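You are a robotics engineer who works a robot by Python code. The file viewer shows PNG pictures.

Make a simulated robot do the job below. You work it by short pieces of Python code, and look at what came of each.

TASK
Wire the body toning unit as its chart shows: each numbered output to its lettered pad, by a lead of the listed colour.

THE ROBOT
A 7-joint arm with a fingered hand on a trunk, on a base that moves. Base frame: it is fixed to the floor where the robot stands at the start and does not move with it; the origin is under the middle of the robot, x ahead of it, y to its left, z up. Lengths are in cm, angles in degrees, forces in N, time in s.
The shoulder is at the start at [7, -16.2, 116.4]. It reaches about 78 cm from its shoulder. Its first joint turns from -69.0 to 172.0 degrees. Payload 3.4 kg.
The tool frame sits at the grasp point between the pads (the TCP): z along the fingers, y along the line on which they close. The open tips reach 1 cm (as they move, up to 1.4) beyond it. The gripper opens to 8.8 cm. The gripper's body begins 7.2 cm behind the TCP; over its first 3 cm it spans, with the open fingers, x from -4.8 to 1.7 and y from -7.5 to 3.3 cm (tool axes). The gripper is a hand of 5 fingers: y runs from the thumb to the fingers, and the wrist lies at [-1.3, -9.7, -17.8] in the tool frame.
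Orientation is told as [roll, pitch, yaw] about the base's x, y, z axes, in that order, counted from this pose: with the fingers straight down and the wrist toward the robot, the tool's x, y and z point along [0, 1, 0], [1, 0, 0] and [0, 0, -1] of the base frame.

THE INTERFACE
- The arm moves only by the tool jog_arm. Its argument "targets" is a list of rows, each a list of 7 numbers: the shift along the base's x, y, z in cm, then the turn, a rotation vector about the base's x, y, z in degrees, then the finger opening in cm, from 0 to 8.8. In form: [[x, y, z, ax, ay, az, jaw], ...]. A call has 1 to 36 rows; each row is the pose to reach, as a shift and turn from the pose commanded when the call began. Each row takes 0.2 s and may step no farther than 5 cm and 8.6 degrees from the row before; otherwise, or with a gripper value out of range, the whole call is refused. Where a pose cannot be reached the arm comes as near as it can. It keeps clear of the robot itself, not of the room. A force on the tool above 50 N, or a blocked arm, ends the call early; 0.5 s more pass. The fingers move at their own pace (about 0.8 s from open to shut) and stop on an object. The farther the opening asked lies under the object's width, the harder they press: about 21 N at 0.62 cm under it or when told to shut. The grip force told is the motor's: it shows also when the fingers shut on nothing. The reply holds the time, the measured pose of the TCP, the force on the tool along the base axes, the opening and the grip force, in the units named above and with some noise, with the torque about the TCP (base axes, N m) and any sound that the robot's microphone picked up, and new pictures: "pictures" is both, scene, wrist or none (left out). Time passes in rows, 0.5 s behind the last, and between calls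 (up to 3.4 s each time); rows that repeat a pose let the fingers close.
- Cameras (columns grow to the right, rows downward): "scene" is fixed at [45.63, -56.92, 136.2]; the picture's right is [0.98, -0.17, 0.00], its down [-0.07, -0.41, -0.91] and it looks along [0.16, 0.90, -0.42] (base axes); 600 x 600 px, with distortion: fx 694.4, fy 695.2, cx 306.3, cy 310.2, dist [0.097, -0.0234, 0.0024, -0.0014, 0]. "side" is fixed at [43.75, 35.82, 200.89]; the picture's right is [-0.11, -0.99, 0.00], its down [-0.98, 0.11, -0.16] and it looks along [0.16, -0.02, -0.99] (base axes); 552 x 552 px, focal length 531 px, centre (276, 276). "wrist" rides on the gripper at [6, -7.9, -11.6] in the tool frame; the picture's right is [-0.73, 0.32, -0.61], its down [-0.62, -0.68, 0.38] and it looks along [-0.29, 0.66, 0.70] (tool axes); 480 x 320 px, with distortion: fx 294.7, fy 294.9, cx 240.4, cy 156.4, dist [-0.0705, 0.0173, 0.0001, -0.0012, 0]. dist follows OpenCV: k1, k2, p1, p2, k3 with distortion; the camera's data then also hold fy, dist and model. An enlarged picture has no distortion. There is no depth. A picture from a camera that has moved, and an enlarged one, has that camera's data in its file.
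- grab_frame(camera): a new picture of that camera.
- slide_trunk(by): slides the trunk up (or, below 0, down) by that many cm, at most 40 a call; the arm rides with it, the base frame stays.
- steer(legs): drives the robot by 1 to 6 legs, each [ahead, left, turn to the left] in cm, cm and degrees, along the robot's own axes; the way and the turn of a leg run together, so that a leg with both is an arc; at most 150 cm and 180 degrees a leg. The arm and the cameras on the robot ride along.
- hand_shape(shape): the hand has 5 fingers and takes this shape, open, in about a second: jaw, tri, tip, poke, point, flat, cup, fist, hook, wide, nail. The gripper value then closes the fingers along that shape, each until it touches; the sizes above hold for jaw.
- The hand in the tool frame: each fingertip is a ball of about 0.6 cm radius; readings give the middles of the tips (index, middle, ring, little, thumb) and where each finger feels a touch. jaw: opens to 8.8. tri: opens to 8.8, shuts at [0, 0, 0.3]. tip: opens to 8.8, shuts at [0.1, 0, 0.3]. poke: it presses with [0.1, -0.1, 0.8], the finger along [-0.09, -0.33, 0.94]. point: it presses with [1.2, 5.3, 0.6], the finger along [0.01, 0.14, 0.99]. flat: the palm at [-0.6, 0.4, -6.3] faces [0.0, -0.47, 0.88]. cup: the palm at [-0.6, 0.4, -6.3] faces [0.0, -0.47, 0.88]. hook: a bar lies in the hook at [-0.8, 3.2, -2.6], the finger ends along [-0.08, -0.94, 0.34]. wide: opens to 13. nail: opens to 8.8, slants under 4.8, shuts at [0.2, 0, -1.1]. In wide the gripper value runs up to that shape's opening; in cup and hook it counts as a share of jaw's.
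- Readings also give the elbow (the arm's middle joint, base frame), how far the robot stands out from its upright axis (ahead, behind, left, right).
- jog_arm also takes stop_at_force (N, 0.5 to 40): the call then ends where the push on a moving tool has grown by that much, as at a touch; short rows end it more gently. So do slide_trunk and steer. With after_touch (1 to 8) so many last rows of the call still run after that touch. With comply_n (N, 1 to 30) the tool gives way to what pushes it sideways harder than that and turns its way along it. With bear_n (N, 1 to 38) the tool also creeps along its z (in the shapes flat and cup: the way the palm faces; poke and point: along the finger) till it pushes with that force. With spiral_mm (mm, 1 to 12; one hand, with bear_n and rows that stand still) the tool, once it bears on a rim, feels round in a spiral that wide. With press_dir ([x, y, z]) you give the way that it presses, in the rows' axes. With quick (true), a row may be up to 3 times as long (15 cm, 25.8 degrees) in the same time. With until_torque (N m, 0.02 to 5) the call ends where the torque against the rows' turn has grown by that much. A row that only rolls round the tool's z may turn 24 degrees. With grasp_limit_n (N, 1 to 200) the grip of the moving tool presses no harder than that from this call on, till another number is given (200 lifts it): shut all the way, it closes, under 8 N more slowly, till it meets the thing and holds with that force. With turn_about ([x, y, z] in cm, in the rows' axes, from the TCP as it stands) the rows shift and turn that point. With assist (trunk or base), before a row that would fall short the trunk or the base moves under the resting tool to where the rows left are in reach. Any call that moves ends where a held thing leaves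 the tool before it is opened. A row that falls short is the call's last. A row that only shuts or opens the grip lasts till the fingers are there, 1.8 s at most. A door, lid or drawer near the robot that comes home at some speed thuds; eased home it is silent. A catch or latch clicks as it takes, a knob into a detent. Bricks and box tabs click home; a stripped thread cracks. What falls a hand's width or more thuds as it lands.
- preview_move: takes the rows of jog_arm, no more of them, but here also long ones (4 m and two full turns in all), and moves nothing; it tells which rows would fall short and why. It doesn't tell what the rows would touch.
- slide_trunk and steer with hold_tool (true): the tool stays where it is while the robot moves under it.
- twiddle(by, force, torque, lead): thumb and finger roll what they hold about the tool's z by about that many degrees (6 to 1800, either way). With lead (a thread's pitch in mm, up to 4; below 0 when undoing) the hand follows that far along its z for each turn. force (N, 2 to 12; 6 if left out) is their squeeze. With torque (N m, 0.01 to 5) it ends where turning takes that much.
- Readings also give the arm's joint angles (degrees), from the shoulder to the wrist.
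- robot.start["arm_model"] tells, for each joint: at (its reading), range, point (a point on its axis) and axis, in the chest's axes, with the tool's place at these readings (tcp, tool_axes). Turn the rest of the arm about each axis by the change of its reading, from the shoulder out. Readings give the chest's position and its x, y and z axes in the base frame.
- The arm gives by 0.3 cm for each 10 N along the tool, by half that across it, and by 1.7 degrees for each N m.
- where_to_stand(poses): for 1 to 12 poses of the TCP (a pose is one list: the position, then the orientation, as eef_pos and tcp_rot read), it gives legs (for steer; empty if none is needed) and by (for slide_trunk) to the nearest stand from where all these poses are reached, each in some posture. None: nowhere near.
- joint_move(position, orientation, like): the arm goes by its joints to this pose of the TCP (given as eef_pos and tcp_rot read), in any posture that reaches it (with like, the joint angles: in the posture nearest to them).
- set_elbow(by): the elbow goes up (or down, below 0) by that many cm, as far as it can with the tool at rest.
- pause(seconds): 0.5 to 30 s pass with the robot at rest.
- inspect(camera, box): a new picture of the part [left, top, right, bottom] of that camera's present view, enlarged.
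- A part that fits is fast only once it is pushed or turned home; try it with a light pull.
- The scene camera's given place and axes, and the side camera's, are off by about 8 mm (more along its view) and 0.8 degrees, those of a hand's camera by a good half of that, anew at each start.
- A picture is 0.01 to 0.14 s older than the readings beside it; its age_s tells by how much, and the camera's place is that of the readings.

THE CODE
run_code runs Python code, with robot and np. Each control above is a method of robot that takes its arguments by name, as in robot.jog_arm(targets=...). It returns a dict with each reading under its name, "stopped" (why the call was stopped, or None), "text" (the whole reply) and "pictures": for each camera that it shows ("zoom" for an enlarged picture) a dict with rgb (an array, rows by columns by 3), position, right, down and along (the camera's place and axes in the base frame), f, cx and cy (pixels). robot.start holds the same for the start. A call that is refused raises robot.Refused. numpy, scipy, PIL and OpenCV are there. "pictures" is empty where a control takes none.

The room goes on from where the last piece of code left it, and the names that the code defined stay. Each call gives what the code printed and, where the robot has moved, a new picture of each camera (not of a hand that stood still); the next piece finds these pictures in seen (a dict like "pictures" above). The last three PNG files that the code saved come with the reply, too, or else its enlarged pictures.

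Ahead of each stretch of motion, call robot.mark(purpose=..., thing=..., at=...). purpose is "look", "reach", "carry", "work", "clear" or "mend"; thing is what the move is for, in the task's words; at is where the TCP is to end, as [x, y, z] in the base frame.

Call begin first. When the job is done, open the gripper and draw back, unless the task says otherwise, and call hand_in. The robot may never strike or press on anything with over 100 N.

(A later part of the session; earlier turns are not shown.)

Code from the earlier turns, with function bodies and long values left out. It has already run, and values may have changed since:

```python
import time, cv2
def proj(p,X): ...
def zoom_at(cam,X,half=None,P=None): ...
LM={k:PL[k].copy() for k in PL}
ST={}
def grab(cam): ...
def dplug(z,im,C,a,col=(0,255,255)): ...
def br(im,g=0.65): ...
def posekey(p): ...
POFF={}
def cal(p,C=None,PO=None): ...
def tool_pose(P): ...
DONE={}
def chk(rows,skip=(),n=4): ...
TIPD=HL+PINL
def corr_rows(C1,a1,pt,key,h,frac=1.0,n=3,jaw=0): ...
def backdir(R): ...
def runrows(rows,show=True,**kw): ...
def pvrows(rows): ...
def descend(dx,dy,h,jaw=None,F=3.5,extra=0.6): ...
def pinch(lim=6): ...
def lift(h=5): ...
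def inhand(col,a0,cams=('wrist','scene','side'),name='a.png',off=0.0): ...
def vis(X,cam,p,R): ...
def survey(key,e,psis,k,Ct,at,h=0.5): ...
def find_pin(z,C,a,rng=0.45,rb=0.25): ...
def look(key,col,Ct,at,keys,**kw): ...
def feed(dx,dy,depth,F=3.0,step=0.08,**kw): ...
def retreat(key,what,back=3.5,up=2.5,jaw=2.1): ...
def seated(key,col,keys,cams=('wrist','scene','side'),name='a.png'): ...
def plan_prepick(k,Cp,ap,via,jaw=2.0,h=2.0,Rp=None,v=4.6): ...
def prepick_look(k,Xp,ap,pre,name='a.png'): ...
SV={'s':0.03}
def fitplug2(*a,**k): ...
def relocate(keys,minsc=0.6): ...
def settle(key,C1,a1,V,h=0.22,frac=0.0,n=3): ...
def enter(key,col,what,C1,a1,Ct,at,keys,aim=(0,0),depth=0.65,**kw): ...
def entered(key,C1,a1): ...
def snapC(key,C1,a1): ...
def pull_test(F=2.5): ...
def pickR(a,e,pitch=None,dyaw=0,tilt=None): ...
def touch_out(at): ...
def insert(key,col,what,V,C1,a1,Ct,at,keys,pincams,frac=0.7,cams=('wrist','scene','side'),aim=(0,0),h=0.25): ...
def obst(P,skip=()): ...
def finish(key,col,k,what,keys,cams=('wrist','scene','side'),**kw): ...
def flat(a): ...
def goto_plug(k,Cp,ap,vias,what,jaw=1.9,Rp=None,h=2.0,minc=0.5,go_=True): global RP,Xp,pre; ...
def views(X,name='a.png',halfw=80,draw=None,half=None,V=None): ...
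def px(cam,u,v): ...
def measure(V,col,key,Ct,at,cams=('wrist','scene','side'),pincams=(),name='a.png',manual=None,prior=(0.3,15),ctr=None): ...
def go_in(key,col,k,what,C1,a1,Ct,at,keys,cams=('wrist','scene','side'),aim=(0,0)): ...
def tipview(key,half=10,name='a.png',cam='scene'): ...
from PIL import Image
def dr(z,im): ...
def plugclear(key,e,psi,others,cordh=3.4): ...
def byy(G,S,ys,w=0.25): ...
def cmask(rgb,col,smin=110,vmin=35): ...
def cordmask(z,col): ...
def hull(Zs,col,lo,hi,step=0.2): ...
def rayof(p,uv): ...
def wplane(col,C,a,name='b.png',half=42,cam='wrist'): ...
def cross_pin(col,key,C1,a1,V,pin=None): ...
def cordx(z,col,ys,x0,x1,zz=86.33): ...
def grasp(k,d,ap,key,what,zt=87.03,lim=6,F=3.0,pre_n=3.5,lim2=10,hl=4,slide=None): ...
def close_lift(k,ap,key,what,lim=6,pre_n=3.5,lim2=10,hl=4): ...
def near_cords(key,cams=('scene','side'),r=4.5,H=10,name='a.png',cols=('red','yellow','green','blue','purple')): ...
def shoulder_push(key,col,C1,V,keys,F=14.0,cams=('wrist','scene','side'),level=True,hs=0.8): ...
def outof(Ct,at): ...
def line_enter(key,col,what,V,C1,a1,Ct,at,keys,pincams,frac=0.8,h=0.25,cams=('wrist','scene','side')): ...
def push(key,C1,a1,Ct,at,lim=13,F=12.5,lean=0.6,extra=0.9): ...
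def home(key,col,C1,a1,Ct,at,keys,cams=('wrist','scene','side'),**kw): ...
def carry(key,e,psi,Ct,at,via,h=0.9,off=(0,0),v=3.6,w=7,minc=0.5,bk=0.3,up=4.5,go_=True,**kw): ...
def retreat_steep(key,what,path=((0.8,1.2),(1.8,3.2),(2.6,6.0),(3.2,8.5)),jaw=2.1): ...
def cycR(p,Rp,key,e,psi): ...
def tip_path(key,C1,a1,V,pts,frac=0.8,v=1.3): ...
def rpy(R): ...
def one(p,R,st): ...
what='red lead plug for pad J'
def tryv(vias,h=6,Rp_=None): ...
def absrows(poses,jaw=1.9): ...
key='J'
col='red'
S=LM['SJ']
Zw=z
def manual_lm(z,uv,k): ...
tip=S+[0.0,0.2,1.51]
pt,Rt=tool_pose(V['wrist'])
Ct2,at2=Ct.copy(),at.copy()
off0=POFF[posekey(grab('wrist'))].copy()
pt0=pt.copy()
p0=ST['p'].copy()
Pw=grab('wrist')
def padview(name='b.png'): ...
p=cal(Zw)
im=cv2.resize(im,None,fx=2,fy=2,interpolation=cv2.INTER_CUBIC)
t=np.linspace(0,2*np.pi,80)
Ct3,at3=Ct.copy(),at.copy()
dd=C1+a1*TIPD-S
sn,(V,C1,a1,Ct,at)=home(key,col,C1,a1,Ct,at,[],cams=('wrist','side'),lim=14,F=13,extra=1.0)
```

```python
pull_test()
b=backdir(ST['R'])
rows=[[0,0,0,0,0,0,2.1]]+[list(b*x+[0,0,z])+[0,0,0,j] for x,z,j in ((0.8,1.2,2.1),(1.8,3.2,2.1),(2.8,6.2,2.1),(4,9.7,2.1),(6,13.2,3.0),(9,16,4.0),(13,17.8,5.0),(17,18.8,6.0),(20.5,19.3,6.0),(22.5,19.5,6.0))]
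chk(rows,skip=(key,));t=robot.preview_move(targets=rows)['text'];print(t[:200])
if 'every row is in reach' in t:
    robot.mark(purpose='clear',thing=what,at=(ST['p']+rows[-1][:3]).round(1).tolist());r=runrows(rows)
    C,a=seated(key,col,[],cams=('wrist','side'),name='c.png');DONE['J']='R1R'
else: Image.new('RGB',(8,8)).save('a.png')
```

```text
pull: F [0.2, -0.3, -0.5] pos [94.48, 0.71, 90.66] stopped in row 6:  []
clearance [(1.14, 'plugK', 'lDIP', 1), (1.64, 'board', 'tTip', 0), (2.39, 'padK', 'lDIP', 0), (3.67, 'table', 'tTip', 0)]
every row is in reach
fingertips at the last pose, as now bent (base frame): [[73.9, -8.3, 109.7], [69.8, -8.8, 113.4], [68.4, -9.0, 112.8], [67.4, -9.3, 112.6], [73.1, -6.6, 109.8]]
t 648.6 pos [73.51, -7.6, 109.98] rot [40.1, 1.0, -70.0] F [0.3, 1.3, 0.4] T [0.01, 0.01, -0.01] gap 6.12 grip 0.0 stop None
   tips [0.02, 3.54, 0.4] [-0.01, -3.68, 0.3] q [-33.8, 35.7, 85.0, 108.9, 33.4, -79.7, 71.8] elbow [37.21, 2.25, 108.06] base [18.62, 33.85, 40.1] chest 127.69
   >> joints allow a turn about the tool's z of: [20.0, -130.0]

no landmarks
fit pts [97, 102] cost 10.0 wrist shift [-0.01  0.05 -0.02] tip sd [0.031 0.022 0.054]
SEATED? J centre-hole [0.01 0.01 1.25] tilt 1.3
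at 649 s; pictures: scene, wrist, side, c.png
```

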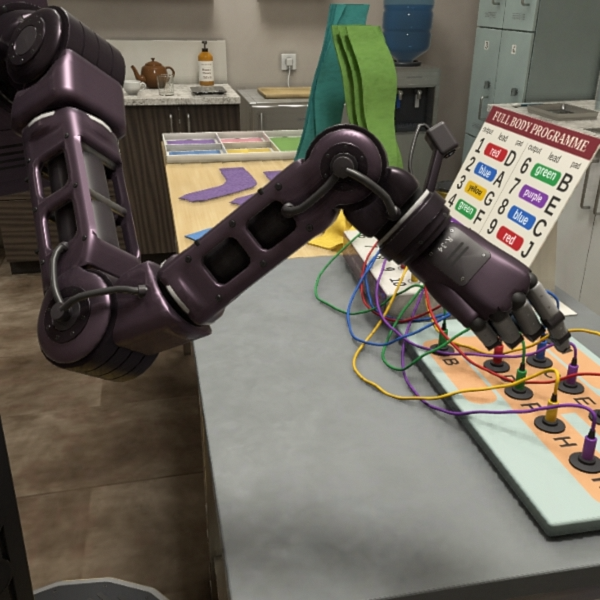

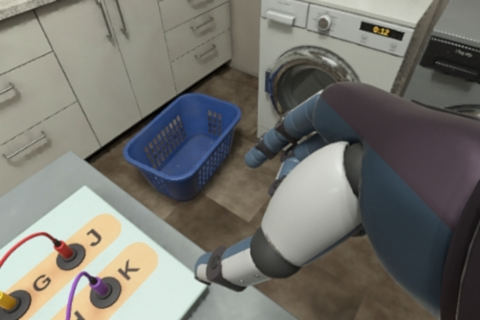

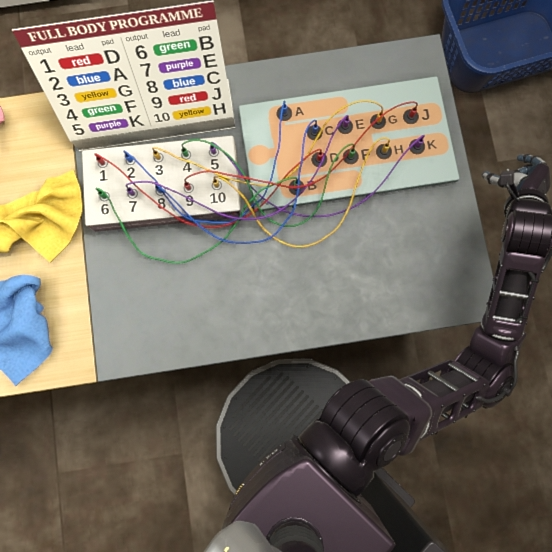

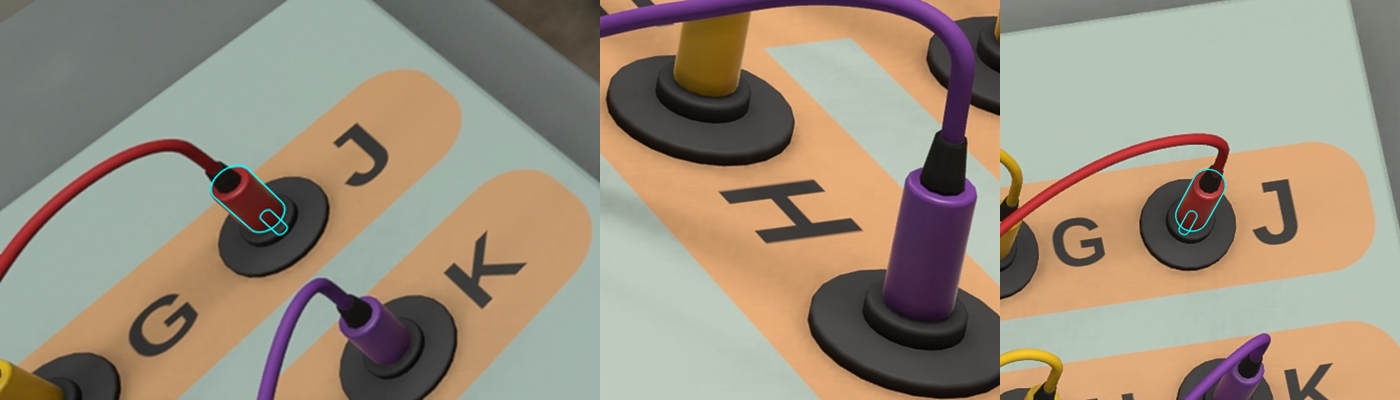

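```python
CH={'1':('red','D'),'2':('blue','A'),'3':('yellow','G'),'4':('green','F'),'5':('purple','K'),'6':('green','B'),'7':('purple','E'),'8':('blue','C'),'9':('red','J'),'10':('yellow','H')}
print(DONE)
Ps=cal(grab('side'));Pc=cal(grab('scene'));rowsI=[[],[],[]]
import io,contextlib
for n,(cc,pad) in CH.items():
    for j,k in enumerate((n,pad)):
        S_=LM['S'+k];z=zoom_at('side',S_+[0,0,1.3],half=13,P=Ps)
        with contextlib.redirect_stdout(io.StringIO()):
            C,a,sh=fitplug2({'side':z},cc,S_+[0,0,1.3],[0,0,-1],prior=(np.array([0.02,0.02,0.4]),3))
        print(k,cc,(C-S_).round(2),end=' | ')
        im=np.ascontiguousarray(z['rgb'].copy());dplug(z,im,S_+[0,0,1.3],np.array([0,0,-1.]));im=cv2.resize(im,(280,280),interpolation=cv2.INTER_AREA);cv2.putText(im,k,(6,30),0,1,(255,255,255),2);rowsI[j].append(im)
    print()
Image.fromarray(np.vstack([np.hstack(rowsI[0][:5]),np.hstack(rowsI[1][:5]),np.hstack(rowsI[0][5:]),np.hstack(rowsI[1][5:])])).save('a.png')
T=[robot.inspect(camera='side',box=bx)['pictures']['zoom']['rgb'] for bx in ([80,90,260,270],[260,90,440,270])]
Image.fromarray(np.hstack([cv2.resize(t,(720,720),interpolation=cv2.INTER_CUBIC) for t in T])).save('b.png')
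T=[robot.inspect(camera='side',box=[10,0,240,150])['pictures']['zoom']['rgb'],robot.inspect(camera='side',box=[190,140,330,260])['pictures']['zoom']['rgb']]
Image.fromarray(np.hstack([cv2.resize(t,(int(t.shape[1]*520/t.shape[0]),520),interpolation=cv2.INTER_CUBIC) for t in T])).save('c.png')
```

```text
{'3': 'Y2', 'G': 'Y2', 'A': 'B2', '2': 'B2', '5': 'P2', 'K': 'P2', 'D': 'R2', '1': 'R2', '4': 'G2', 'F': 'G2', 'B': 'G1', '6': 'G1', '10': 'Y1', 'H': 'Y1', 'E': 'P1', '7': 'P1', '8': 'B1', 'C': 'B1R', '9': 'R1L', 'J': 'R1R'}
1 red [-0.    0.    1.29] | D red [0.   0.01 1.2 ] | 
2 blue [ 0.   -0.    1.36] | A blue [-0.    0.    1.25] | 
3 yellow [-0.    0.    1.32] | G yellow [-0.01 -0.01  1.27] | 
4 green [ 0.01 -0.02  1.3 ] | F green [-0.01 -0.02  1.22] | 
5 purple [ 0.   -0.    1.28] | K purple [-0.01 -0.02  1.25] | 
6 green [ 0.02 -0.03  1.42] | B green [-0.    0.    1.25] | 
7 purple [ 0.   -0.    1.26] | E purple [-0.01 -0.02  1.23] | 
8 blue [ 0.01 -0.01  1.15] | C blue [-0.   -0.    1.22] | 
9 red [ 0.   -0.01  1.23] | J red [-0.   -0.    1.25] | 
10 yellow [-0.    0.    1.26] | H yellow [-0.01 -0.01  1.28] |
at 649 s; pictures: a.png, b.png, c.png
```

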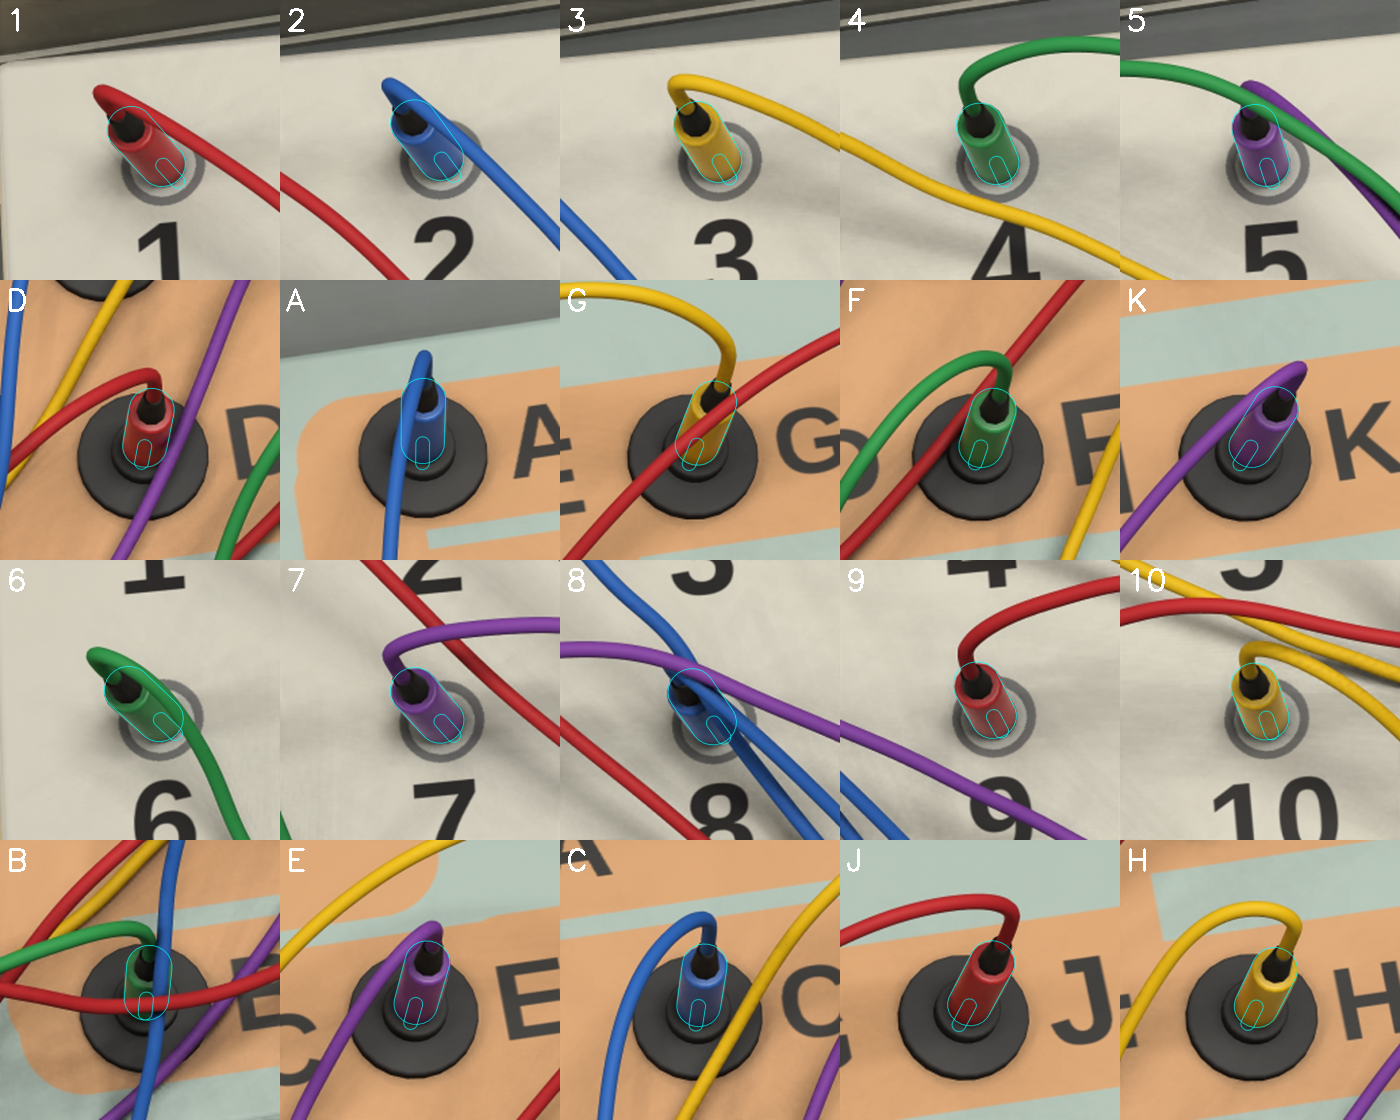

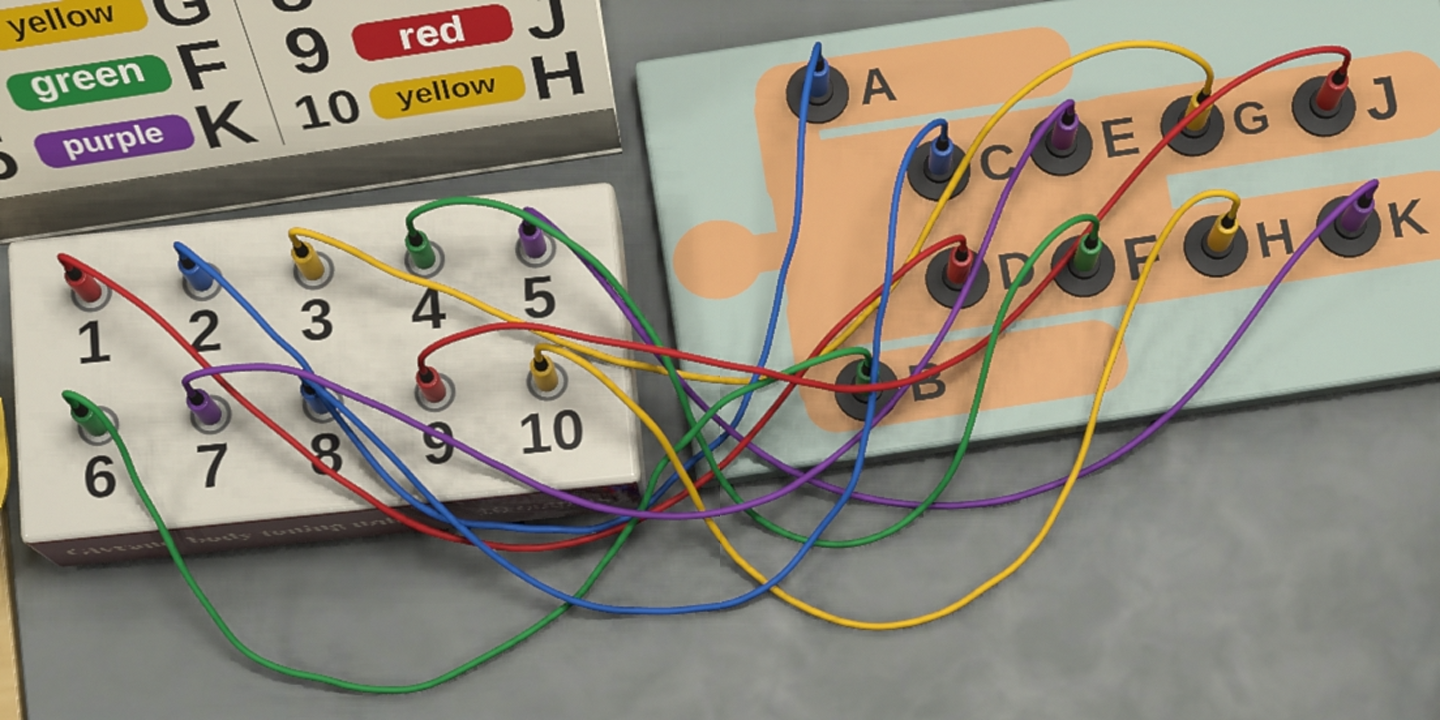

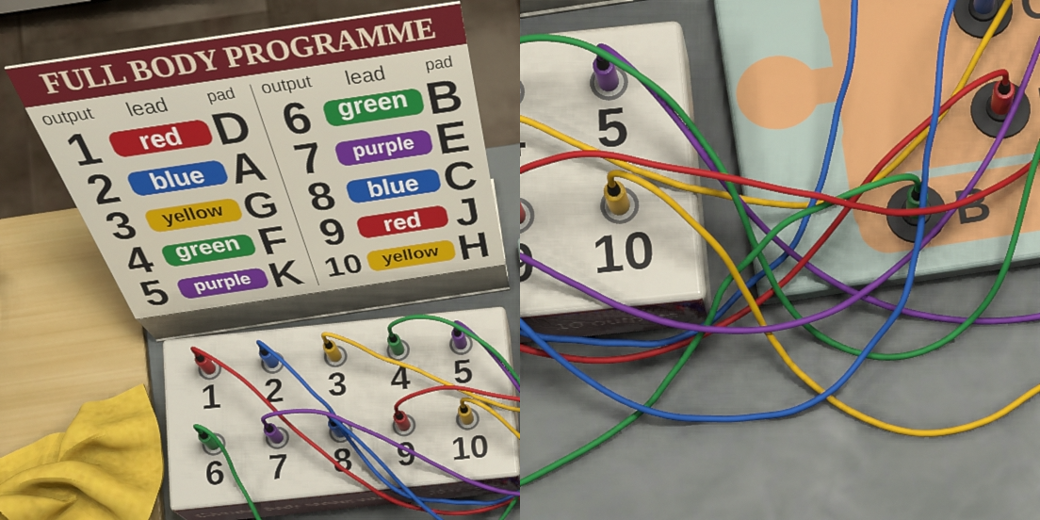

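Request:
hand_in()

```text
Handed in.
```

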